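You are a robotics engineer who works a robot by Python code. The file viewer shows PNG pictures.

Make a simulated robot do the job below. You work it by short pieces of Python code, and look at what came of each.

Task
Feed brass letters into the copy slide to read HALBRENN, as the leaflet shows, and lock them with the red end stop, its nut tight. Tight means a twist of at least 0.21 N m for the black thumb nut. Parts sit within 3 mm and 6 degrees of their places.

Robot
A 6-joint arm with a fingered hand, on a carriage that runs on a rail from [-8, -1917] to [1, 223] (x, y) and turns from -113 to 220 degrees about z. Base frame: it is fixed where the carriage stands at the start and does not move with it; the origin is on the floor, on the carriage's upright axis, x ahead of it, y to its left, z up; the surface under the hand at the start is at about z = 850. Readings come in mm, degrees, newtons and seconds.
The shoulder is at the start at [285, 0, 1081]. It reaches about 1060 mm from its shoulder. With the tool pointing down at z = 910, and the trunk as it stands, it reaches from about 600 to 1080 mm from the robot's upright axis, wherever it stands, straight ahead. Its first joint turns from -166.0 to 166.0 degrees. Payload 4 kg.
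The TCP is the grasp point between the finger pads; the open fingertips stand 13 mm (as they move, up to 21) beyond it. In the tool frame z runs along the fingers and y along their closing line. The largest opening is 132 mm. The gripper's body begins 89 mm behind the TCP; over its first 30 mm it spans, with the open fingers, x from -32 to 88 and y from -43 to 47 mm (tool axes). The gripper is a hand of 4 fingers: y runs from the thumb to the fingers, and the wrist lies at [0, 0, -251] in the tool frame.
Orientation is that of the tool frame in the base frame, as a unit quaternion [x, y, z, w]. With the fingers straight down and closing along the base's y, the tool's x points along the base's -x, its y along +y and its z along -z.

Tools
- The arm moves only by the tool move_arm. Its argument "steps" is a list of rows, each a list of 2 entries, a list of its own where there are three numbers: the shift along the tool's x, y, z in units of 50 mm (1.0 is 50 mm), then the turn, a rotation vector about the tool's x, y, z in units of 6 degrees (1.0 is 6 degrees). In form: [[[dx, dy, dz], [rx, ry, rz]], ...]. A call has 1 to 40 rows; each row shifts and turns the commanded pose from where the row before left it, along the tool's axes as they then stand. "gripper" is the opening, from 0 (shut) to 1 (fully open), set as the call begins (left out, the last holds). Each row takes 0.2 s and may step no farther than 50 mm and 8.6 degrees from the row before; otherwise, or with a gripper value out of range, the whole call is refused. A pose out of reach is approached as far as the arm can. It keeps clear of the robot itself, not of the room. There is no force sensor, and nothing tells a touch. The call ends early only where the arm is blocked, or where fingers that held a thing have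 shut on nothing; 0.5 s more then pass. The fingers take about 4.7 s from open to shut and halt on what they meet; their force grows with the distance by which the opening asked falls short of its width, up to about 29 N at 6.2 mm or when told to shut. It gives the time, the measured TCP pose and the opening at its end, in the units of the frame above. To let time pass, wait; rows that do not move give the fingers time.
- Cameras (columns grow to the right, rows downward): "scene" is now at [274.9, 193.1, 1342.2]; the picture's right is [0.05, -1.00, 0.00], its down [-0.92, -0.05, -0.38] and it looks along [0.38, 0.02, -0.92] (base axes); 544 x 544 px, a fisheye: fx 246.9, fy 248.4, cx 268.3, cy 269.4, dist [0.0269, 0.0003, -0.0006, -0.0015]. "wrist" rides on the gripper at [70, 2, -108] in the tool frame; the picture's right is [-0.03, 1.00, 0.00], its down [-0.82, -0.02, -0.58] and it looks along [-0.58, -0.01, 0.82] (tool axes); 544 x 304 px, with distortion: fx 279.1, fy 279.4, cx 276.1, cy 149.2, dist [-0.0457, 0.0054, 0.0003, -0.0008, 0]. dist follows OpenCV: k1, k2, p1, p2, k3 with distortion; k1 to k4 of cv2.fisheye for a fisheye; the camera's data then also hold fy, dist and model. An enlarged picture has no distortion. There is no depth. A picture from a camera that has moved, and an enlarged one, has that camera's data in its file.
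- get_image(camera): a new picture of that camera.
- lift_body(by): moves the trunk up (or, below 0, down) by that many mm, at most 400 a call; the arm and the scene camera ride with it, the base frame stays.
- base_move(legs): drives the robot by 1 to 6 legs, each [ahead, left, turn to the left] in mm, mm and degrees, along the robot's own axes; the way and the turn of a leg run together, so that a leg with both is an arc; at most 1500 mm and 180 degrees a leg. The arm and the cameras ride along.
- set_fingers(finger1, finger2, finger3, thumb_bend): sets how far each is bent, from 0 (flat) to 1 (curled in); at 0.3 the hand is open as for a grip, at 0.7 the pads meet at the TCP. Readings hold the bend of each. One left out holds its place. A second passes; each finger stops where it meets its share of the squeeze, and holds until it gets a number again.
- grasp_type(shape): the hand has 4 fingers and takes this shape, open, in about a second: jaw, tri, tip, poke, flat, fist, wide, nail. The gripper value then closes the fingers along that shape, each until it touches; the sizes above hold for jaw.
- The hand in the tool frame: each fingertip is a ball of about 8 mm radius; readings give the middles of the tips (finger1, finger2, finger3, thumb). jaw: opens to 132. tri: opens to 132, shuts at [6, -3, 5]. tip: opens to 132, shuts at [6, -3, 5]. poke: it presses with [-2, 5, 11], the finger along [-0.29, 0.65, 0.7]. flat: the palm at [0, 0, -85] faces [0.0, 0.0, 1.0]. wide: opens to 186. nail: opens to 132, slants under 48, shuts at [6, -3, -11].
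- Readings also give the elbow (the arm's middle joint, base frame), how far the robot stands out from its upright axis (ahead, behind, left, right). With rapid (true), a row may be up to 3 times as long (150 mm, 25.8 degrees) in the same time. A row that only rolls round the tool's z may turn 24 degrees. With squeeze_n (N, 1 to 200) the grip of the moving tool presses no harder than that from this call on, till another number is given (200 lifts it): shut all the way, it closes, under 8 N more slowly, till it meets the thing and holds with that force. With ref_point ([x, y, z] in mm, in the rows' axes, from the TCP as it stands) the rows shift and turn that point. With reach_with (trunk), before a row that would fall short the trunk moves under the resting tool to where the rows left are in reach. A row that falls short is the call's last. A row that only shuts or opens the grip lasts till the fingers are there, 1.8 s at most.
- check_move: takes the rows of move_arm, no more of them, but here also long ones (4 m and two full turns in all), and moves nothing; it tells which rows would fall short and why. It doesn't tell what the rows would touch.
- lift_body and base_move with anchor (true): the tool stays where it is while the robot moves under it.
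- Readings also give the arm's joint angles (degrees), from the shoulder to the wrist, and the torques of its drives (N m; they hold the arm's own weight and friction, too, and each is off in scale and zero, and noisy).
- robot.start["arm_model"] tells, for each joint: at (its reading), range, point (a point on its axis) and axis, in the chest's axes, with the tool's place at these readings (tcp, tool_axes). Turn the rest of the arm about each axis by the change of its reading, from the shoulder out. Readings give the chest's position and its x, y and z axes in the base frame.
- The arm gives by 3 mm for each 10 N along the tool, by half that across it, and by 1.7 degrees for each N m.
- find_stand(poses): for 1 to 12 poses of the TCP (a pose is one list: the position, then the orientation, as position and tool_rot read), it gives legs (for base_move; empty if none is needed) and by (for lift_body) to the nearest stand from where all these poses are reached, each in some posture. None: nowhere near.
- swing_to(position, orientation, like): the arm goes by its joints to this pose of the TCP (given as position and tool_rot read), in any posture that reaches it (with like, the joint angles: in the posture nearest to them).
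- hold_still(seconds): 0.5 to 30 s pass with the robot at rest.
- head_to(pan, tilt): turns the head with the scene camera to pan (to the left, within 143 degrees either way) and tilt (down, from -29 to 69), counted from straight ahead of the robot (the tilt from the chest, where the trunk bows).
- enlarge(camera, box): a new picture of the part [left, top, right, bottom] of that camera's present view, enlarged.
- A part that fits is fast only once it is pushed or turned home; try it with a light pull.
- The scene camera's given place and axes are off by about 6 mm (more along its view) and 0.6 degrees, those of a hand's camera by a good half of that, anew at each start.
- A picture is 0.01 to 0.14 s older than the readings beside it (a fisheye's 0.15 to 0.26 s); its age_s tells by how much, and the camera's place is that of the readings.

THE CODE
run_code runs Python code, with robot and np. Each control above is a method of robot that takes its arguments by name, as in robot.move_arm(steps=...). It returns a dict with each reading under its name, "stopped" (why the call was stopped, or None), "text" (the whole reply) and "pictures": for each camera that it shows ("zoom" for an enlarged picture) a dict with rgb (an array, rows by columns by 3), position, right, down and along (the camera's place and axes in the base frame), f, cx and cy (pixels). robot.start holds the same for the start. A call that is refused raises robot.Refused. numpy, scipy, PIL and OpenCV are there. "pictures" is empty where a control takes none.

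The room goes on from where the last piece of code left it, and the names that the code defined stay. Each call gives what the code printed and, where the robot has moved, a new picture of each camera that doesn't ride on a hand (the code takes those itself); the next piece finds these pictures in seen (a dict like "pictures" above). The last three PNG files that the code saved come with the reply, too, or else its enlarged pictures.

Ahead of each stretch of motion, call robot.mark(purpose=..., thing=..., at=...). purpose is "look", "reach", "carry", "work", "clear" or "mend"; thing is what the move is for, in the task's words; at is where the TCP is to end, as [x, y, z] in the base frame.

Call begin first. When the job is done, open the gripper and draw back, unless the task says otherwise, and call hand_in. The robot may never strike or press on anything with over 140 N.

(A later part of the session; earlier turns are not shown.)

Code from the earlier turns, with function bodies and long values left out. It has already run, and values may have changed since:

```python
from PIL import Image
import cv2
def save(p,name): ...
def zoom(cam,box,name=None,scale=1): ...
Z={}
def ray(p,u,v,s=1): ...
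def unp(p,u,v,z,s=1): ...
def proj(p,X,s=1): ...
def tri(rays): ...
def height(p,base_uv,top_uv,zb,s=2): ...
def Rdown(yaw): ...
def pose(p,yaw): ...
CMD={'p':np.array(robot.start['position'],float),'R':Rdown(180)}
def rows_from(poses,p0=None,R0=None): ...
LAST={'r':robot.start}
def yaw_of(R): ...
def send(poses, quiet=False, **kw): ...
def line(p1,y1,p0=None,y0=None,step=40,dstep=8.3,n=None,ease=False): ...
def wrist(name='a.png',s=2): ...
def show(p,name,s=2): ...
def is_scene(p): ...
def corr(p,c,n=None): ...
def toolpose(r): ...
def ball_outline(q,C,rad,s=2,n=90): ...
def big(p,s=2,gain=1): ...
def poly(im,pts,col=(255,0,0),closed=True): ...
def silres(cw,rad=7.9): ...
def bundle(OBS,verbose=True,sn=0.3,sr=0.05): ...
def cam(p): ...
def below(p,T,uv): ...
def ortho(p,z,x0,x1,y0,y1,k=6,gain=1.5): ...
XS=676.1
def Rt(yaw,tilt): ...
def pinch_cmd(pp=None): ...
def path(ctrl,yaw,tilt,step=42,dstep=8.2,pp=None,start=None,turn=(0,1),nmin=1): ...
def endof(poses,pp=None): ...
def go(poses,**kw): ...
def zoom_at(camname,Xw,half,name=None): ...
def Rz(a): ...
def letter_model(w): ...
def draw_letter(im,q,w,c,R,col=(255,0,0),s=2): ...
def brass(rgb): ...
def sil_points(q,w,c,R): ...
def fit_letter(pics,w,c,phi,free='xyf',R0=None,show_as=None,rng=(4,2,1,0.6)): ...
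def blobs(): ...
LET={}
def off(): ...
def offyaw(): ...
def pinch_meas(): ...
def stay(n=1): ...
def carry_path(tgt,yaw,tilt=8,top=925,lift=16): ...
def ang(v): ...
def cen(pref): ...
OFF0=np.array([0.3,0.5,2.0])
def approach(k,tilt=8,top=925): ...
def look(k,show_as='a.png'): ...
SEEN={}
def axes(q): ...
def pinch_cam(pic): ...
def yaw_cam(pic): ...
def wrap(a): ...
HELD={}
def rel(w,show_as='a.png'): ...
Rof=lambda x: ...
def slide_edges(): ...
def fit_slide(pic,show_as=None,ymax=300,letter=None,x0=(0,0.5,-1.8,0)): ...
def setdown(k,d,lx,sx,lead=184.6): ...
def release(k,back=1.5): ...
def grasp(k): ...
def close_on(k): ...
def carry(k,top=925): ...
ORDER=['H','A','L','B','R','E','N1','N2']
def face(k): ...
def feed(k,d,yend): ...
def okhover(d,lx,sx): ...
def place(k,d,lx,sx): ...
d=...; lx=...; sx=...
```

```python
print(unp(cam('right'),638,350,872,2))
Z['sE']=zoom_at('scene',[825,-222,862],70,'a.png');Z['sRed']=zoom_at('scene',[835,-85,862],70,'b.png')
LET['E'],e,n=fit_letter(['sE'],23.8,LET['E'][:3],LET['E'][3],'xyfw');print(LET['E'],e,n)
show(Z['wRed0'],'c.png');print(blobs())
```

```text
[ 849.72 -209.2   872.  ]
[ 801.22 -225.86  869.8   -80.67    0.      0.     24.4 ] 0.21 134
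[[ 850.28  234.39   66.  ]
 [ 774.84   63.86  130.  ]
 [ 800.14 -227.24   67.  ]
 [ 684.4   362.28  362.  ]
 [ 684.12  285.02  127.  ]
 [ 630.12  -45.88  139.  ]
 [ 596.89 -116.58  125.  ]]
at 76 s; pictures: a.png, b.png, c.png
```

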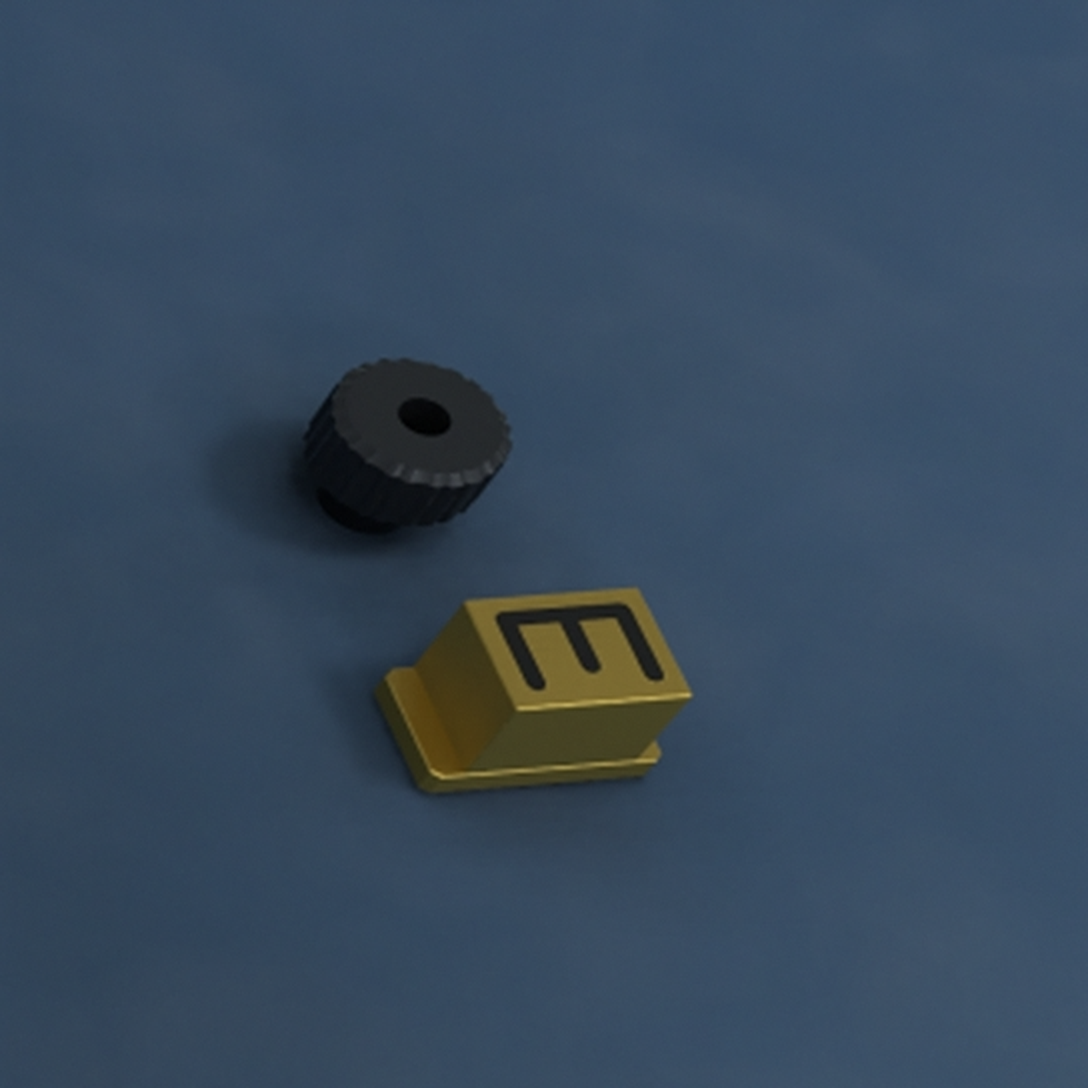

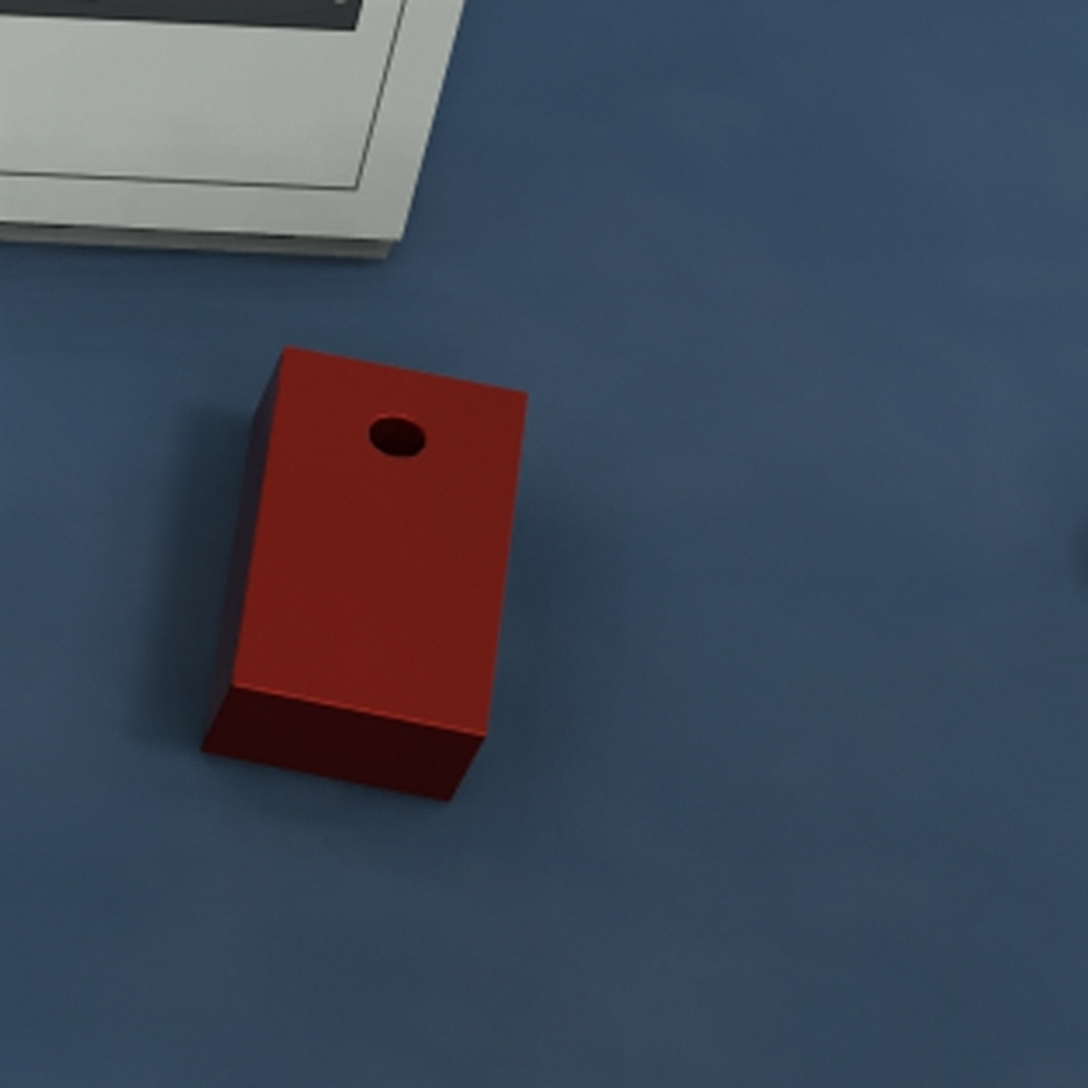

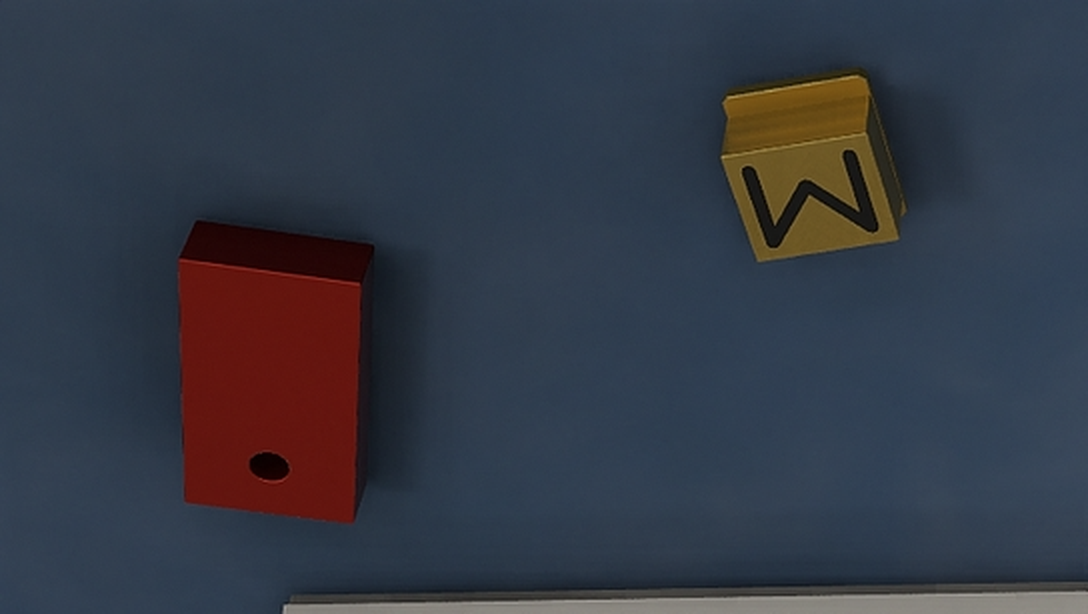

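```python
RED={}
for k,a,b in [('fl',(285,346),(354,522)),('fr',(528,393),(185,501)),('nr',(487,737),(179,260)),('nl',(233,685),(360,283)),('hole',(397,436),(269,467)),('nlb',(201,749),(374,245)),('nrb',(450,801),(197,221))]:
    RED[k],e=tri([ray(cam('sRed'),*a,2),ray(cam('wRed0'),*b,2)]);print(k,RED[k],e)
print('size',[np.linalg.norm(RED[a]-RED[b]) for a,b in [('fl','fr'),('nl','nr'),('fl','nl'),('fr','nr')]],np.linalg.norm(RED['hole']-(RED['nl']+RED['nr'])/2),below('sRed',RED['nl'],(201,749)),below('wRed0',RED['nr'],(197,221)))
print('hole d',np.linalg.norm(unp(cam('wRed0'),249,465,RED['hole'][2],2)-unp(cam('wRed0'),290,469,RED['hole'][2],2)))
def circ(c,r,n=60):
    t=np.linspace(0,2*np.pi,n);return np.array(c)+np.c_[r*np.cos(t),r*np.sin(t),0*t]
q=cam('sE');im=big(q,2,2.2);NUT=unp(q,424,416,874,2);print('nut',NUT)
for dz,rr in [(0,14.5),(0,4),(-11,14.5),(-20.7,8.5)]: poly(im,proj(q,circ(NUT+[0,0,dz],rr),2))
Image.fromarray(im[300:900,200:800]).save('c.png')
print('nut in E frame',Rz(-LET['E'][3])@(NUT-LET['E'][:3]))
YMAX=262
if grasp('R'):
    d,lx,sx=carry('R')
    if okhover(d,lx,sx): print(place('R',d,lx,sx))
```

```text
fl [880.29 -52.73 865.63] [0.11, 0.11]
fr [872.3  -91.57 865.46] [0.2, 0.2]
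nr [801.13 -77.77 861.41] [0.01, 0.01]
nl [806.73 -37.65 864.01] [0.11, 0.11]
hole [863.66 -70.16 863.4 ] [0.21, 0.21]
nlb [805.72 -36.94 852.15] [0.18, 0.18]
nrb [798.95 -76.34 850.51] [0.02, 0.02]
size [np.float64(39.64975210350665), np.float64(40.593173163593875), np.float64(75.10686151205519), np.float64(72.60406994220982)] 61.016904022447164 (np.float64(851.05), np.float64(2.7)) (np.float64(847.73), np.float64(0.5))
hole d 9.549420602073939
nut [ 847.25 -207.46  874.  ]
nut in E frame [-10.69  48.4    4.2 ]
descend [  0.63   0.86 -22.5 ] 0.31
t 76.9 cmd [581.34 139.55 868.97] 63.3 err [-1.84 -0.35  1.83] rot [-0.15 -0.29 -0.1 ] open 40.1 stopped None
letter-pinch [0.33 0.38 7.29] 0.16 185
t 79.4 cmd [581.34 139.55 868.97] 63.3 err [-1.84 -0.15  1.53] rot [-0.15 -0.29 -0.1 ] open 14.7 stopped None
[[18.0, 17.8, 5.8], [-18.7, 5.8, 3.6], [-18.1, -5.3, 3.5], [19.0, -18.4, 5.2]]
held [0.18 0.52 7.72] -0.3094125352238848 0.24 180
t 83.5 cmd [693.77 170.73 887.45] 180.0 err [0.63 0.17 0.65] rot [-0.11 -0.02 -0.01] open 14.7 stopped None
[[18.0, 17.8, 5.8], [-18.7, 5.8, 3.6], [-18.1, -5.3, 3.5], [19.0, -18.4, 5.2]]
letter-pinch [-0.61 -0.02  7.66] roll -0.5 (0.16, 132) | slide [-1.06  0.55 -1.84 -0.07] (0.28, 140) | rel dx,y,gap [  0.25 171.7    8.41] yaw -0.03
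t 84.2 cmd [693.44 170.91 878.63] 180.0 err [-0.84  1.29  2.27] rot [-0.23 -0.04 -0.05] open 14.8 stopped None
cmd pinch [676.16 170.9  871.27] [[18.0, 17.8, 5.8], [-18.7, 5.8, 3.6], [-18.1, -5.3, 3.5], [19.0, -18.4, 5.2]]
letter-pinch [-0.73 -0.02  8.  ] roll -0.8 (0.22, 133) | slide [-0.37  0.46 -2.36 -0.1 ] (0.2, 123) | rel dx,y,gap [ -0.63 171.87   1.68] yaw -0.0
t 86.6 cmd [693.88 258.27 879.77] 180.0 err [-0.28 -0.17  0.13] rot [-0.23 -0.04 -0.05] open 14.8 stopped None
[[18.0, 17.8, 5.8], [-18.7, 5.8, 3.6], [-18.1, -5.3, 3.5], [19.0, -18.4, 5.2]] [0.55, -19.95, 1.14, -6.12, -0.1, 0.11, 0.07]
t 88.1 cmd [693.88 258.27 879.77] 180.0 err [ 0.42 -1.57  0.53] rot [-0.12 -0.04  0.07] open 31.1 stopped None
[[16.9, 23.8, 4.4], [-18.2, 21.9, 4.8], [-18.5, -22.3, 5.2], [18.3, -24.1, 5.0]]
True
at 88 s; pictures: scene, c.png, a.png, b.png
```

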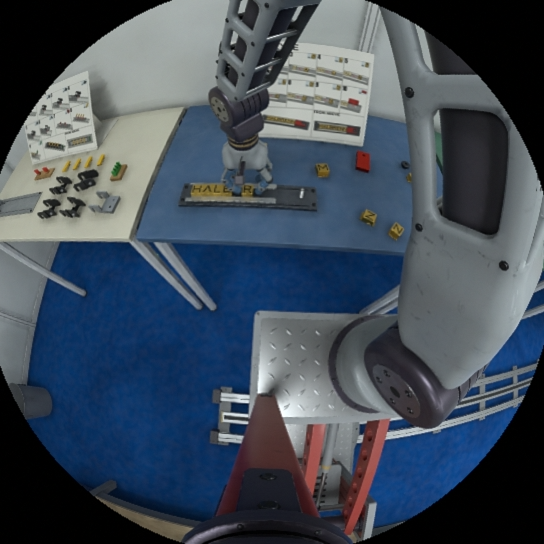

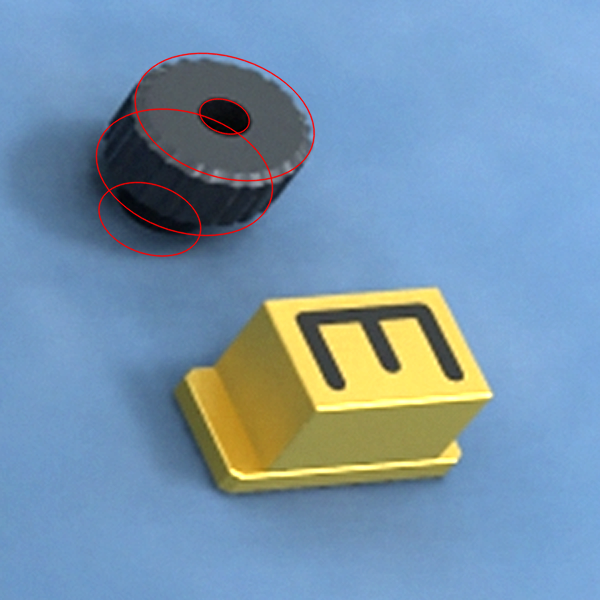

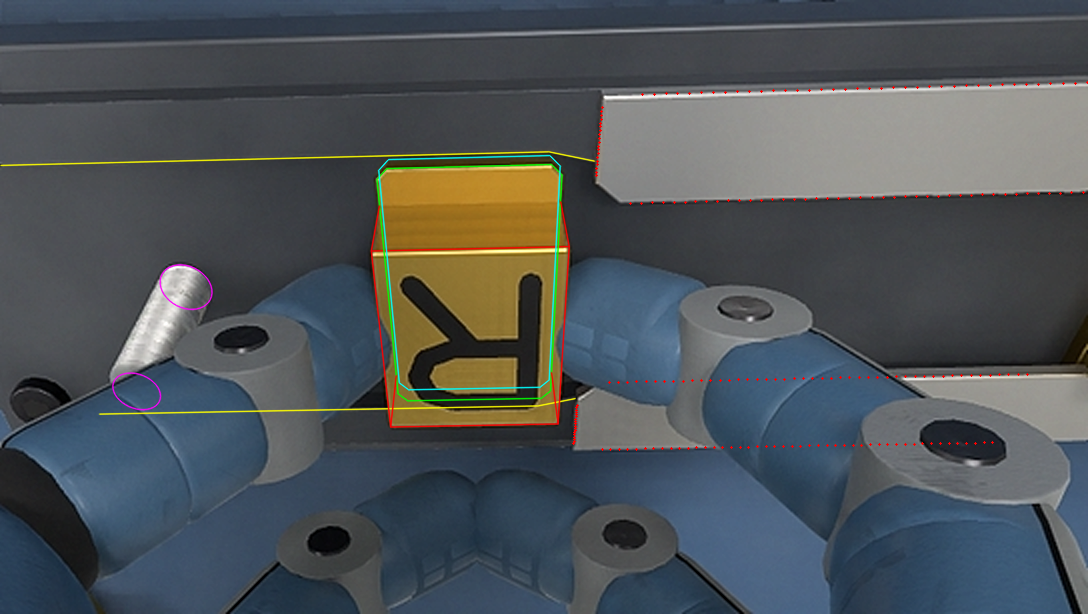

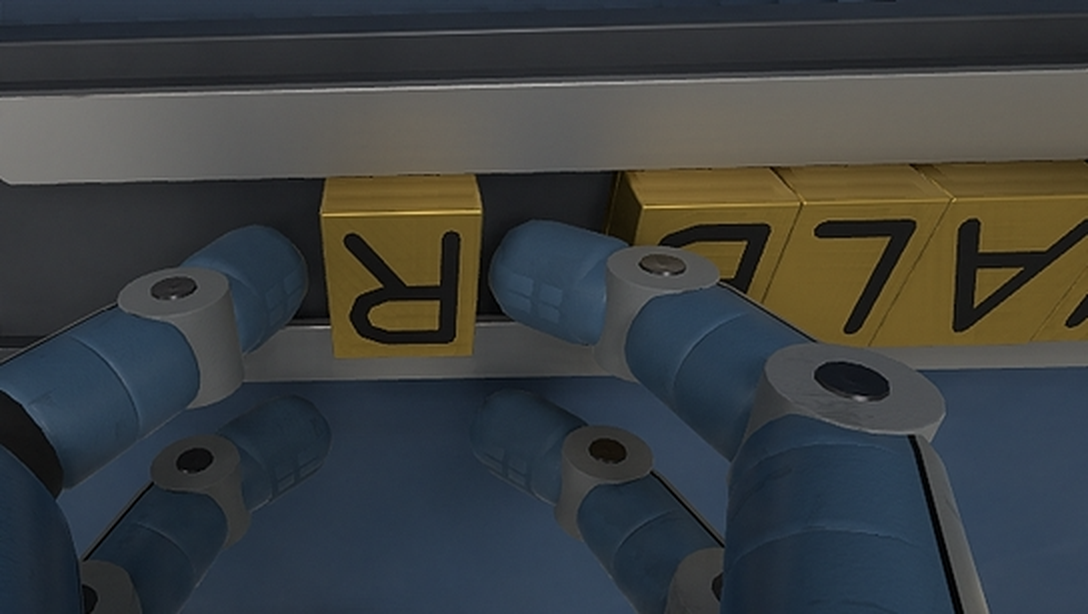

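```python
def approach(k,tilt=8,top=925,extra=14,shift=(0,0),lift=True):
    L=LET[k];yaw=(L[3]+180)%360;p0=pinch_cmd()
    a=path([p0+[0,0,24]],CMD['yaw'],CMD['tilt'],step=24);s=endof(a)
    tgt=np.r_[L[:2],886]-OFF0+Rz(L[3])@[*shift,0]
    b=path([[p0[0],p0[1],top],[tgt[0],tgt[1],top+5],tgt],yaw,tilt,start=s,turn=(0.03,0.95))
    c=robot.check_move(steps=rows_from([(x[0],x[2]) for x in a+b]+[(b[-1][0]-[0,0,24],b[-1][2])]))['text']
    if not c.startswith('every'): print(c);return False
    robot.mark(purpose='reach',thing='brass letter '+k[0],at=list(map(float,b[-1][0]-[0,0,22])))
    r=go(a+b,gripper=float((L[6]+extra)/132));print(r['fingertips'])
    return look(k) and not r['stopped']
LET['E'][6]=23.6
print(approach('E',top=935,extra=10.6,shift=(3,-3)))
Z['wNut']=zoom_at('wrist',[828,-218,866],70,'b.png');Z['s']=zoom_at('scene',[820,-220,875],70,'c.png')
```

```text
t 91.6 cmd [ 801.24 -246.81  891.47] 99.3 err [-0.54  0.01  1.53] rot [-0.08  0.39 -0.18] open 33.6 stopped None
[[17.3, 24.6, 5.3], [-17.9, 25.1, 5.4], [-18.3, -24.8, 4.8], [18.5, -24.6, 5.1]]
E seen [ 801.31 -228.33  868.5   -80.73] [ 801.25 -228.02  869.18  -80.74    0.      0.     23.47] 0.12 180 pinch [ 797.91 -229.8   885.52]
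True
at 92 s; pictures: scene, a.png, b.png, c.png
```

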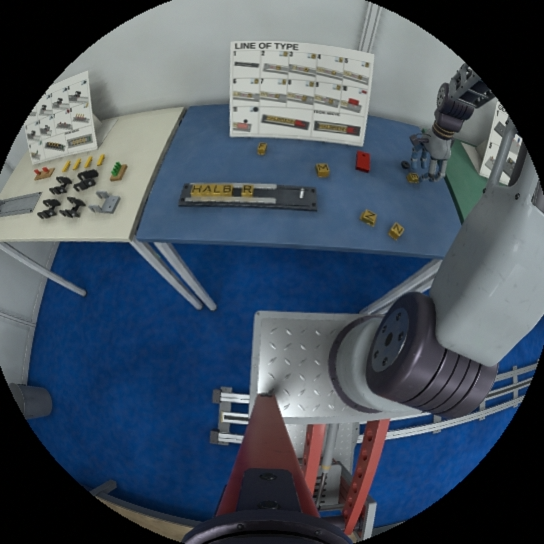

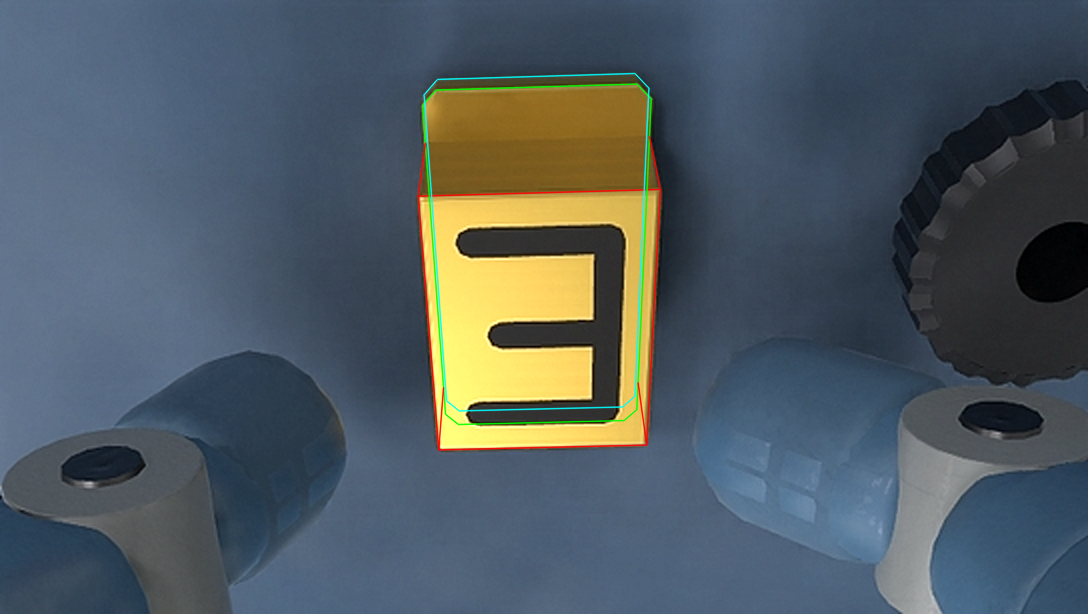

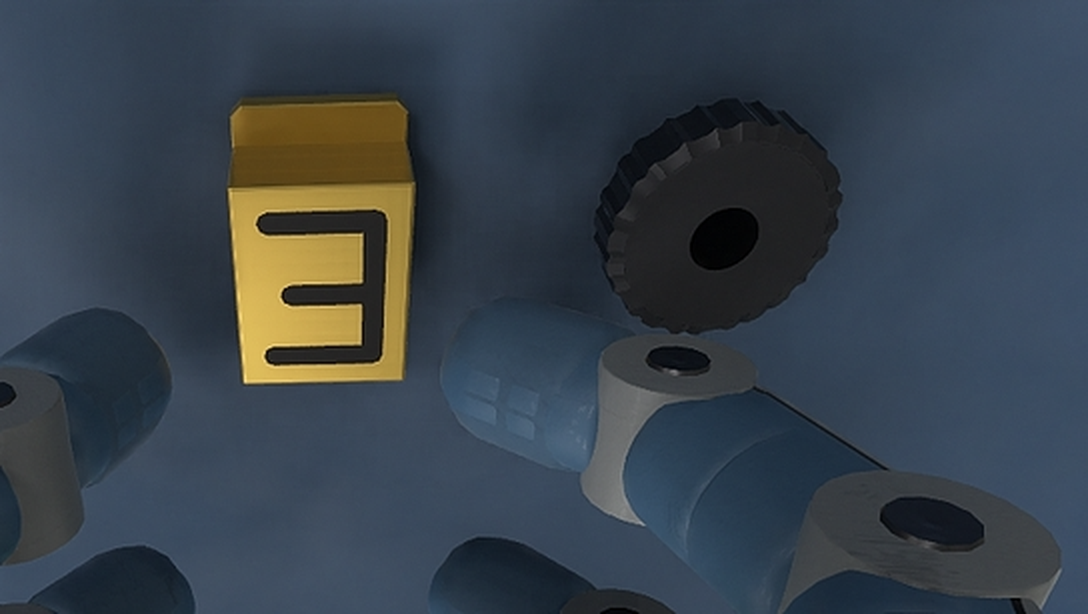

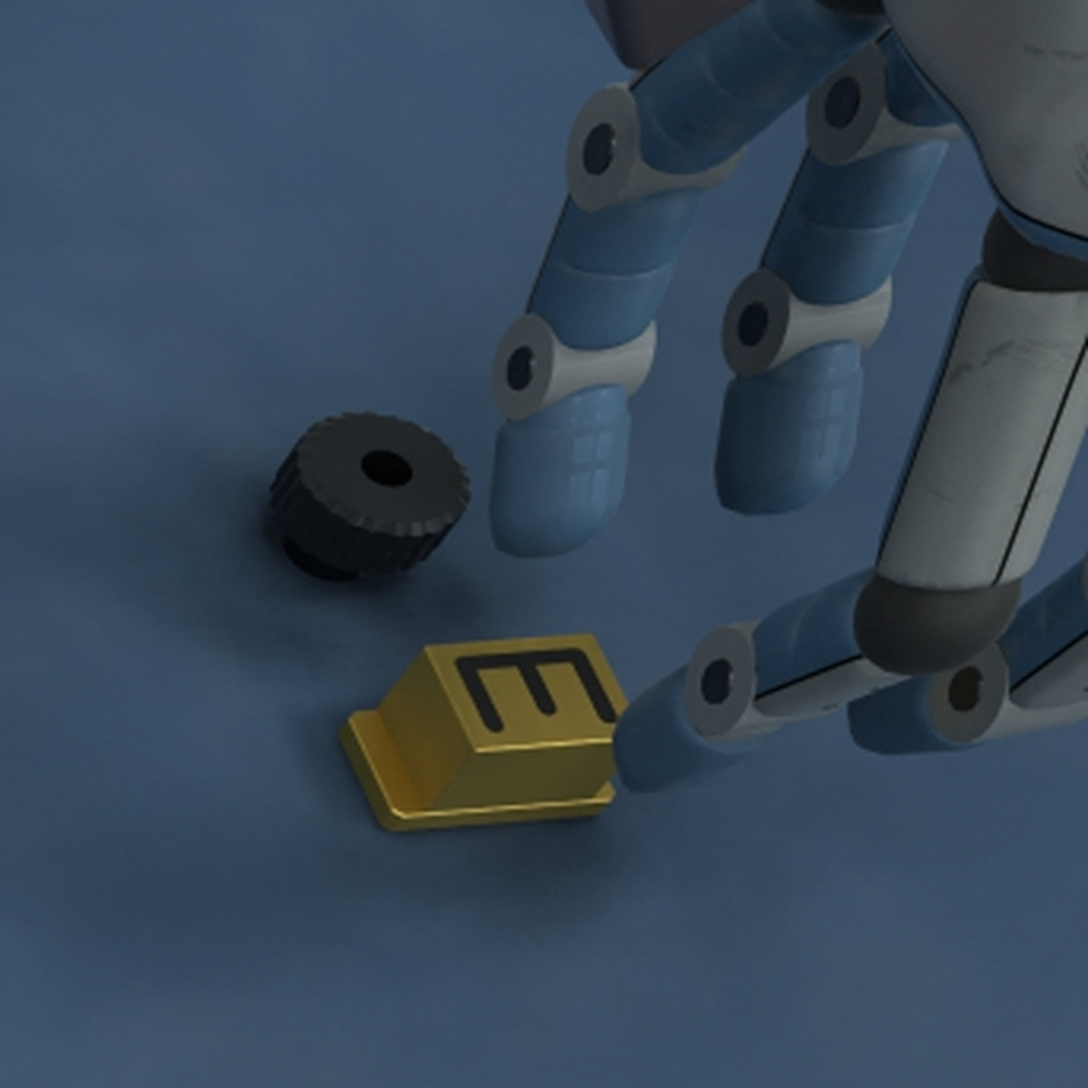

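```python
xe=SEEN['E'][1];dE=xe[:3]-LET['E'][:3]
o,dv=ray(cam('sE'),424,416,2);Nw,e=tri([(o+dE,dv),ray(cam('wNut'),724,239,2)]);print(Nw,e,'in E frame',Rz(-xe[3])@(Nw-xe[:3]))
print('radii',[round(np.linalg.norm(unp(cam('wNut'),*uv,Nw[2]-0.8,2)[:2]-Nw[:2]),2) for uv in [(843,195),(608,243),(668,332),(742,121),(795,292)]],'hole',[round(np.linalg.norm(unp(cam('wNut'),*uv,Nw[2],2)[:2]-Nw[:2]),2) for uv in [(689,246),(759,232)]])
print('pinch in E frame',Rz(-xe[3])@(pinch_cam('hovE')-xe[:3]))
```

```text
[ 852.13 -213.38  869.29] [0.29, 0.29] in E frame [-6.26 52.57  0.11]
radii [np.float64(14.5), np.float64(14.92), np.float64(14.93), np.float64(14.6), np.float64(14.71)] hole [np.float64(4.62), np.float64(4.13)]
pinch in E frame [ 3.28 -2.19 14.17]
at 92 s; pictures: none, as the robot has not moved
```

```python
def grasp(k,shift=(0,0),depth=7.6):
    x=SEEN[k][1];LET[k][6]=x[6];pic=Z['hov'+k];sh=Rz(x[3])@[*shift,0]
    d=x[:3]+sh-[0,0,depth]-pinch_cam(pic);dy=wrap(x[3]+180-yaw_cam(pic));print('descend',d,round(dy,2))
    assert -28<d[2]<-14 and np.abs(d[:2]).max()<6
    p0=pinch_cmd();r=go(path([p0+[d[0],d[1],d[2]*0.3],p0+d],CMD['yaw']+dy,CMD['tilt'],step=11))
    pic=zoom_at('wrist',x[:3],55);pc=pinch_cam(pic)
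    y,e,n=fit_letter([pic],x[6],pc-sh+[0,0,7],x[3],'xyzf',show_as='a.png');print('letter-pinch',y[:3]-pc,e,n)
    if r['stopped'] or n<100 or np.abs(y[:2]+sh[:2]-pc[:2]).max()>2.4 or not 5.7<y[2]-pc[2]<9: return False
    return close_on(k)
YMAX=238
if grasp('E',shift=(2,-3),depth=7.3):
    d,lx,sx=carry('E',top=955)
```

```text
descend [ -1.     1.13 -21.47] 0.01
t 92.5 cmd [ 800.24 -245.67  870.  ] 99.3 err [0.36 0.87 2.5 ] rot [-0.4   0.21 -0.09] open 33.6 stopped None
letter-pinch [2.89 0.6  6.1 ] 0.13 174
t 94.7 cmd [ 800.24 -245.67  870.  ] 99.3 err [0.76 0.77 2.3 ] rot [-0.4   0.21 -0.09] open 11.6 stopped None
[[18.7, 19.0, 5.8], [-18.4, 4.1, 5.3], [-18.2, -6.8, 4.5], [18.3, -15.0, 4.8]]
held [1.43 0.63 6.35] 0.061717189414650875 0.16 159
t 98.5 cmd [693.62 170.15 888.82] 180.0 err [-0.82  0.15  1.28] rot [ 0.01 -0.38 -0.11] open 11.7 stopped None
[[18.7, 19.0, 5.8], [-18.4, 4.1, 5.3], [-18.2, -6.8, 4.5], [18.3, -15.0, 4.8]]
letter-pinch [-0.53  1.5   6.56] roll -0.0 (0.19, 113) | slide [ 2.22 -0.51 -3.63 -0.2 ] (0.13, 95) | rel dx,y,gap [ -0.95 171.35  11.54] yaw -0.11
at 98 s; pictures: scene, a.png, b.png
```

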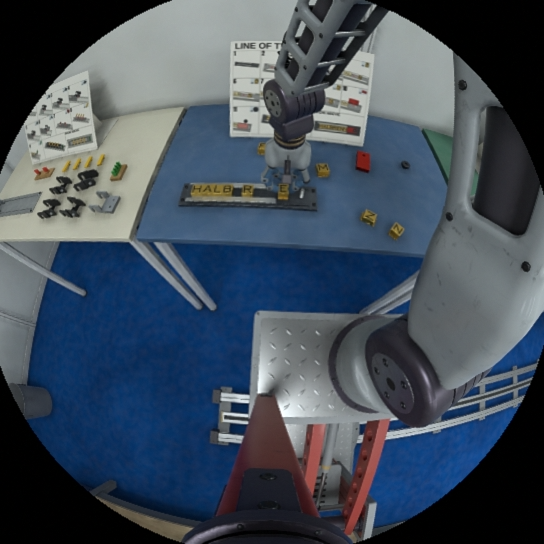

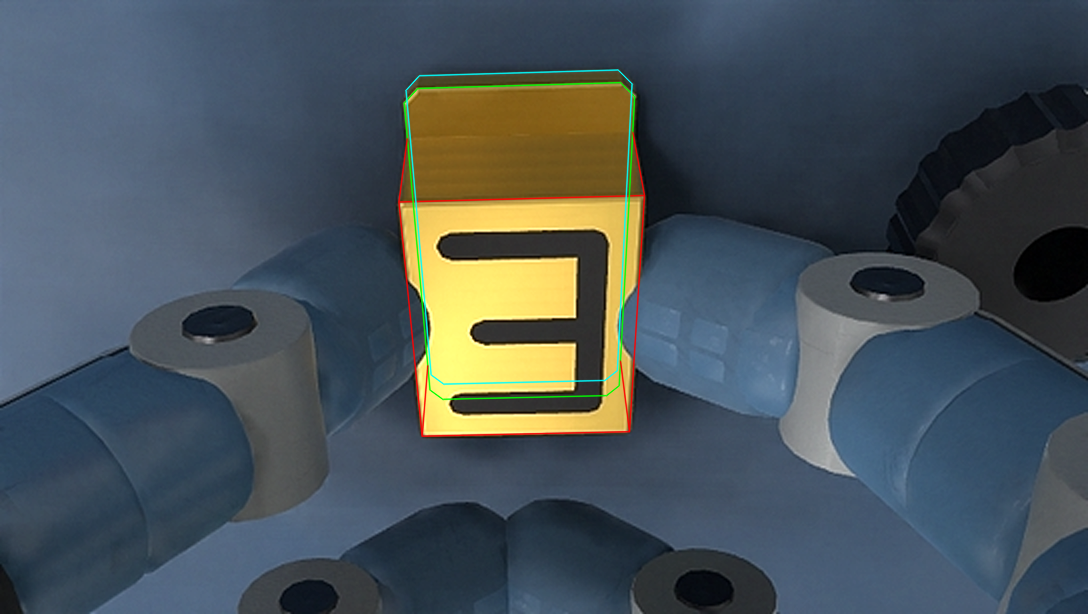

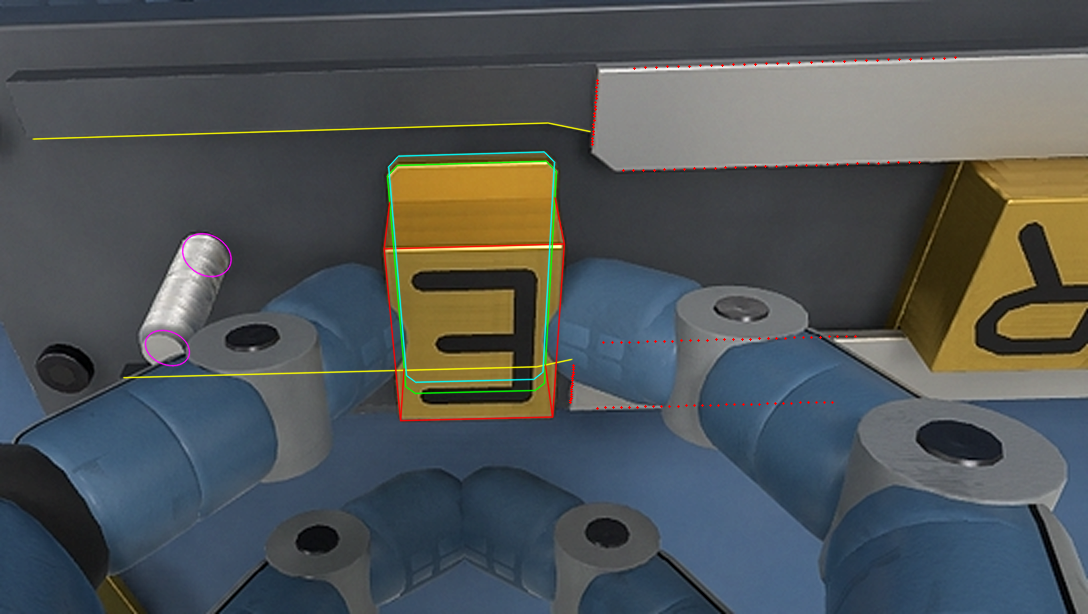

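```python
LET['N2'][:3]=cen('N2');LET['N2'][3]=-41;LET['N2'][6]=27.6;LET['N1'][6]=27.6
d[2]-=0.7;d[0]+=0.3
if place('E',d,lx,sx):
    print(approach('N1',top=940));Z['s']=zoom_at('scene',[XS,300,875],115,'c.png')
```

```text
t 99.5 cmd [694.26 171.71 877.68] 180.1 err [-0.26  0.69  4.82] rot [ 0.13 -0.16 -0.33] open 12.0 stopped None
cmd pinch [677.03 171.68 870.21] [[18.7, 19.0, 5.8], [-18.4, 4.1, 5.3], [-18.2, -6.8, 4.5], [19.9, -15.0, 3.5]]
letter-pinch [-1.09  1.75  7.6 ] roll -1.4 (0.22, 113) | slide [-0.16 -0.12 -2.21 -0.11] (0.21, 108) | rel dx,y,gap [ -0.41 173.96   2.24] yaw -0.04
at 100 s; pictures: scene, a.png
```

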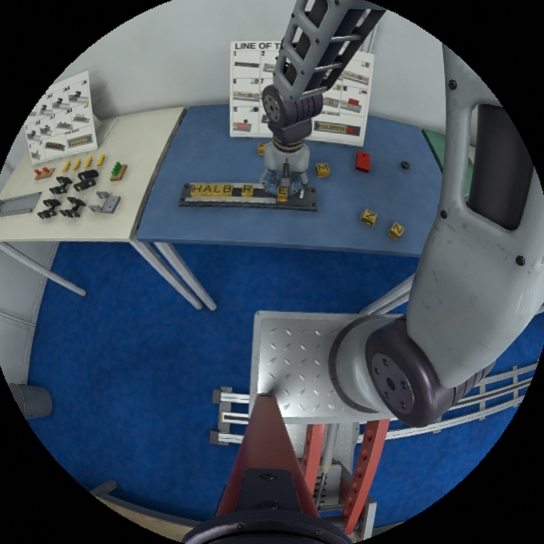

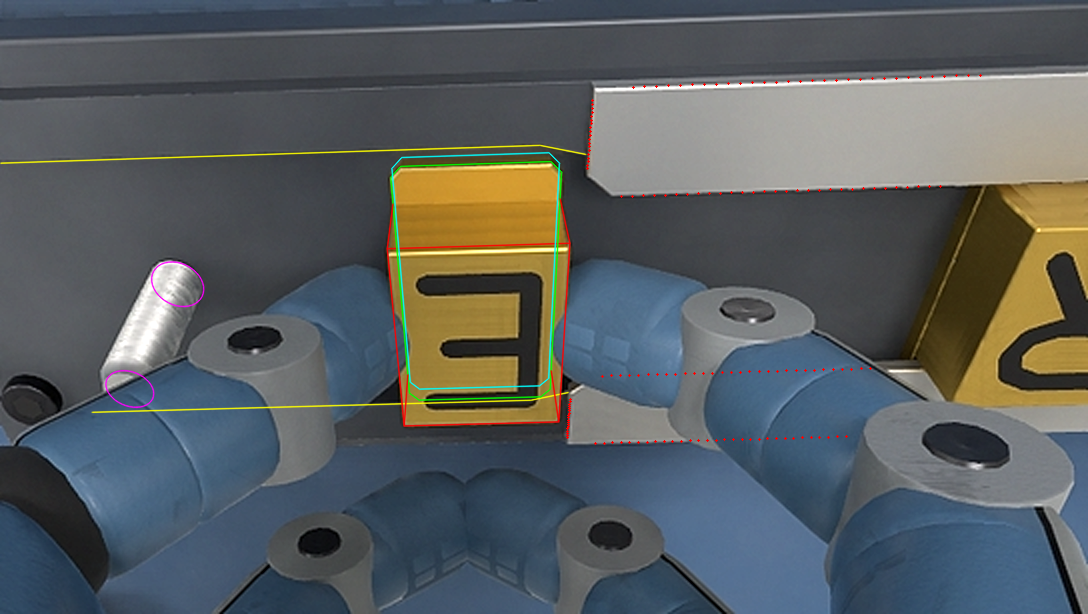

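```python
def finish(k,d):
    w=LET[k][6];r=feed(k,d,face(k)-26.5-w/2)
    if r['stopped'] or abs(r['position'][1]-CMD['p'][1])>3: return False
    r=release(k);Z['rls']=zoom_at('wrist',pinch_meas()+[-8,25,-5],90,'b.png')
    return r['fingertips'][0][1]-r['fingertips'][3][1]>w+15
if finish('E',np.array([-0.2,173.9,1.5])):
    print(approach('N1',top=940));Z['s']=zoom_at('scene',[XS,300,875],115,'c.png')
```

```text
t 101.6 cmd [694.4  232.57 878.47] 180.1 err [-0.6   1.63  3.13] rot [ 0.01 -0.16 -0.22] open 12.0 stopped None
[[18.3, 19.3, 4.1], [-18.4, 4.1, 5.3], [-18.2, -6.8, 4.5], [19.9, -15.0, 3.5]] [0.0, -17.11, 1.13, -5.8, -0.04, -0.19, 0.06]
t 103.7 cmd [694.4  232.57 878.47] 180.1 err [-1.7  -1.77  1.73] rot [ 0.23  0.19 -0.09] open 28.9 stopped None
[[18.6, 24.6, 4.8], [-18.3, 20.2, 4.8], [-18.4, -21.2, 5.2], [18.8, -22.0, 6.1]]
would fall short: row 10 (row 10: joint 6 at its end (1 is at the shoulder); short by 18.0 mm and 4.0 degrees; another posture of the arm reaches the last pose; with reach_with the robot looks for a place from which the rows are in reach)
fingertips at the last pose, as now bent (base frame): [[607.0, -33.0, 862.0], [627.0, -3.0, 867.0], [664.0, -22.0, 867.0], [649.0, -55.0, 860.0]]
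False
at 104 s; pictures: scene, b.png, c.png
```

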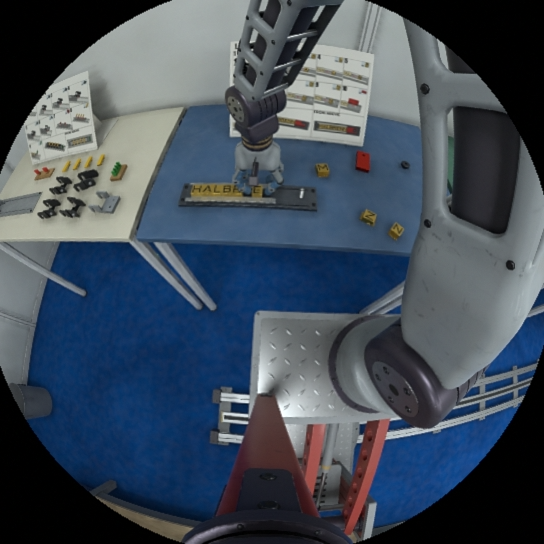

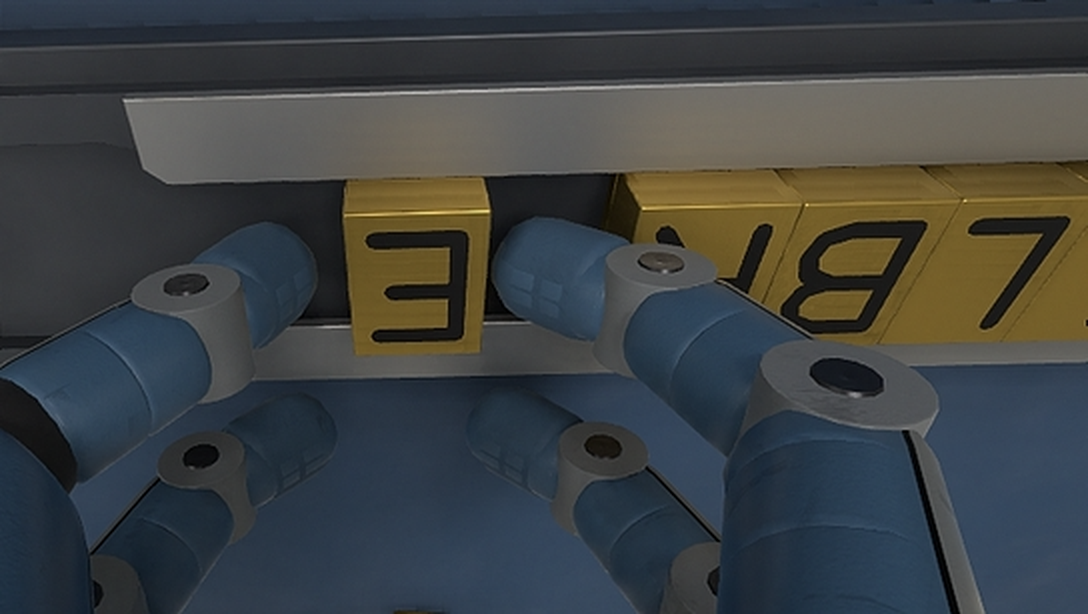

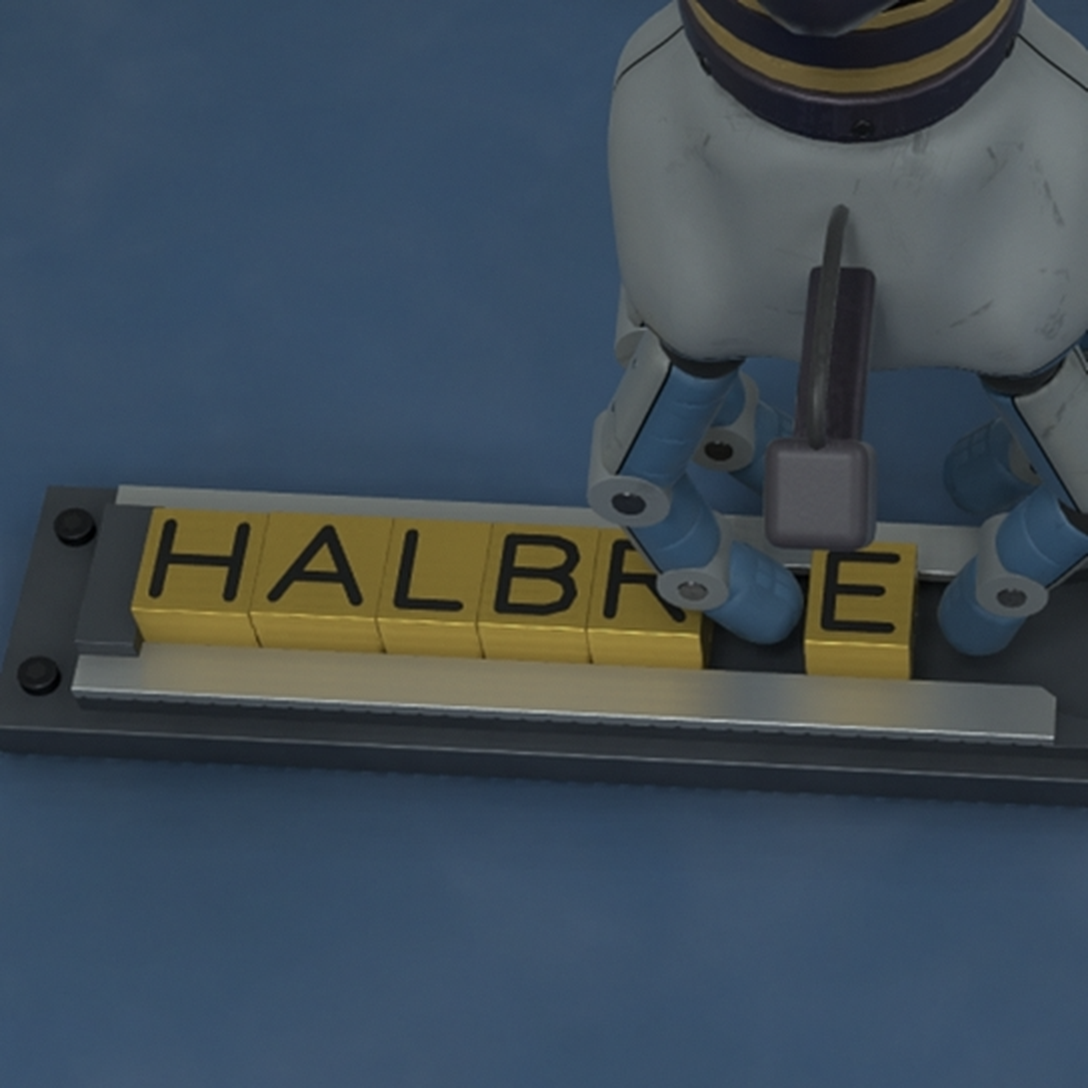

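```python
LET['N1'][3]-=180
print(approach('N1',top=940));print(LAST['r']['joint angles'])
x=SEEN['N1'][1];q=cam('hovN1');k=16
def face_img(pic,x,k=16):
    q=cam(pic);u=np.arange(-17,17,1/k)+0.5/k;G=np.stack(np.broadcast_arrays(-u[:,None],-u[None,:],0.),-1)@Rz(x[3]).T+x[:3]
    uv=proj(q,G.reshape(-1,3)).reshape(len(u),len(u),2).astype(np.float32);return cv2.remap(q['rgb'],uv[...,0],uv[...,1],cv2.INTER_CUBIC)
f=face_img('hovN1',x);h=face_img('w3H',np.array([767.12,448.41,870.62,22.81]))
mix=lambda f:np.dstack([f[...,0],f[::-1,::-1,0],f[::-1,::-1,0]])
Image.fromarray(np.hstack([mix(f),mix(h)])).save('b.png')
```

```text
t 107.4 cmd [622.92 -60.72 891.47] 63.8 err [-2.02  1.62  2.83] rot [-0.   -0.03 -0.06] open 40.7 stopped None
[[18.1, 29.7, 5.7], [-18.3, 29.9, 5.5], [-18.3, -29.0, 5.2], [18.9, -29.3, 5.4]]
N1 seen [ 630.65  -47.05  868.53 -116.25] [ 630.98  -46.31  870.6  -116.22    0.      0.     27.37] 0.12 195 pinch [628.52 -43.64 886.83]
True
[4.6, 17.9, 0.0, 139.0, -16.5, 27.1, 36.7]
at 107 s; pictures: scene, a.png, b.png
```

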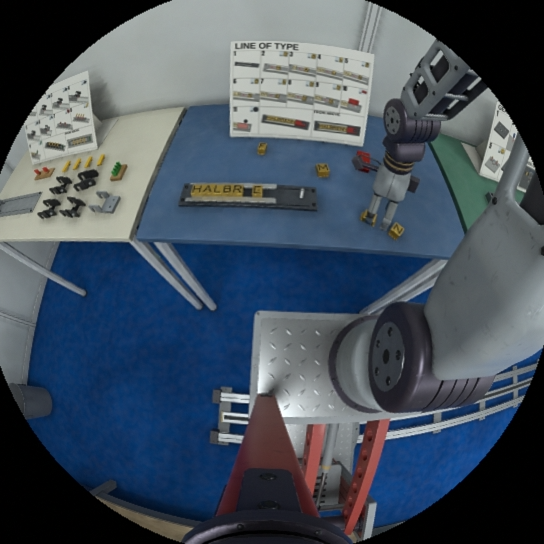

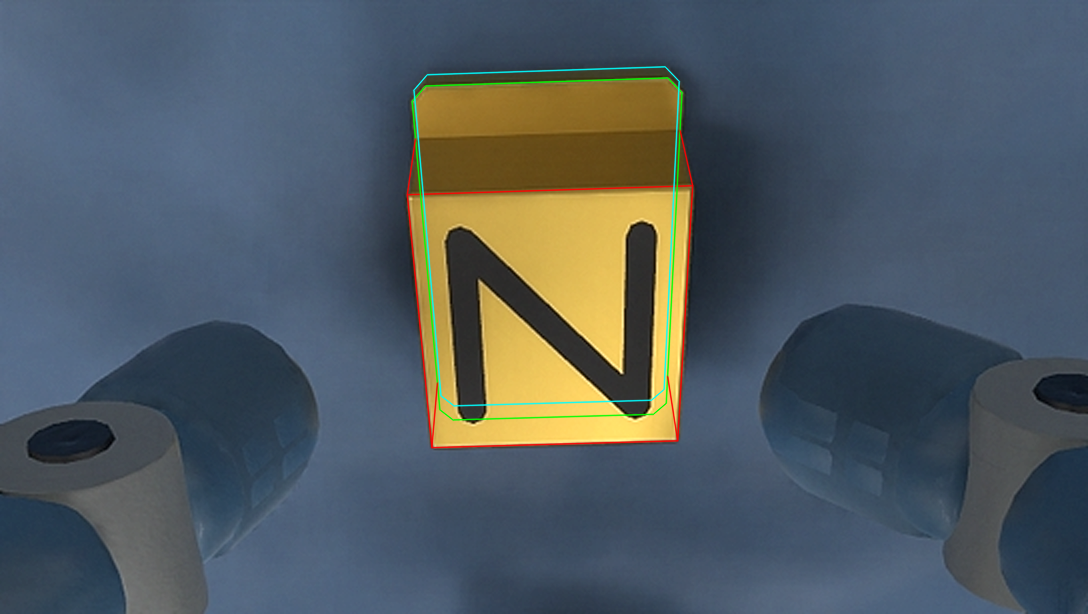

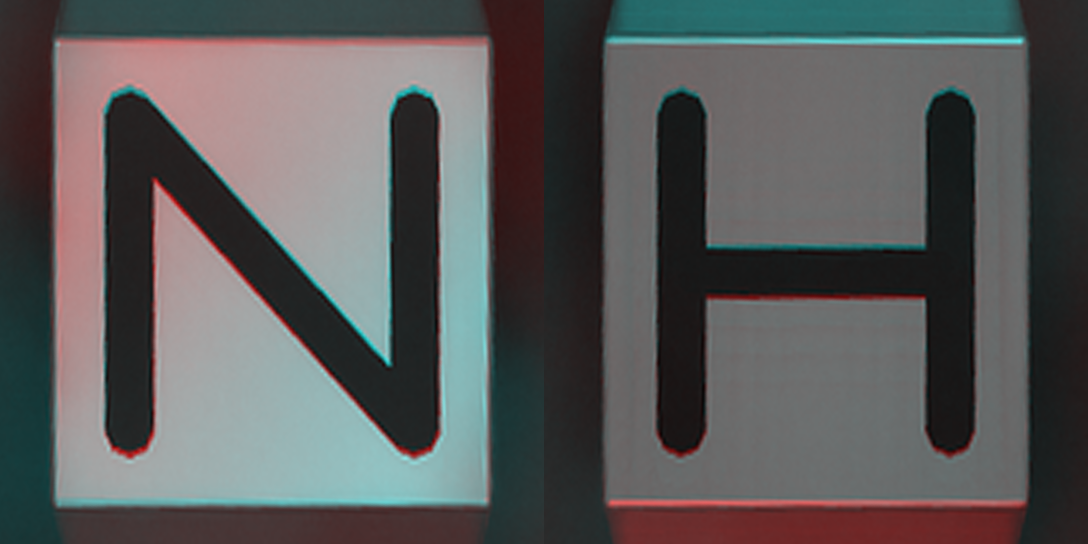

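```python
YMAX=262
if grasp('N1'):
    d,lx,sx=carry('N1',top=945)
```

```text
descend [  1.47  -0.76 -22.1 ] 0.11
t 108.3 cmd [624.42 -61.5  869.37] 64.0 err [-1.32  2.5   1.83] rot [ 0.04  0.13 -0.09] open 40.7 stopped None
letter-pinch [-0.6  -0.68  7.39] 0.13 187
t 110.8 cmd [624.42 -61.5  869.37] 64.0 err [-1.32  2.5   1.73] rot [ 0.04  0.13 -0.09] open 15.9 stopped None
[[18.7, 18.9, 4.3], [-17.6, 4.2, 4.7], [-18.4, -6.0, 3.9], [19.6, -19.1, 4.6]]
held [-0.62 -0.51  7.61] -0.14619169769636642 0.16 181
t 114.8 cmd [692.49 170.05 887.56] 180.0 err [-1.49 -0.35  2.04] rot [-0.13 -0.02  0.22] open 15.8 stopped None
[[18.7, 18.9, 4.3], [-17.6, 4.2, 4.7], [-18.4, -6.0, 3.9], [18.9, -19.0, 3.7]]
letter-pinch [ 0.66 -0.13  7.62] roll 0.5 (0.16, 132) | slide [ 0.24  0.5  -1.39 -0.21] (0.12, 116) | rel dx,y,gap [ -1.38 170.06  10.59] yaw -0.01
at 115 s; pictures: scene, a.png, b.png
```

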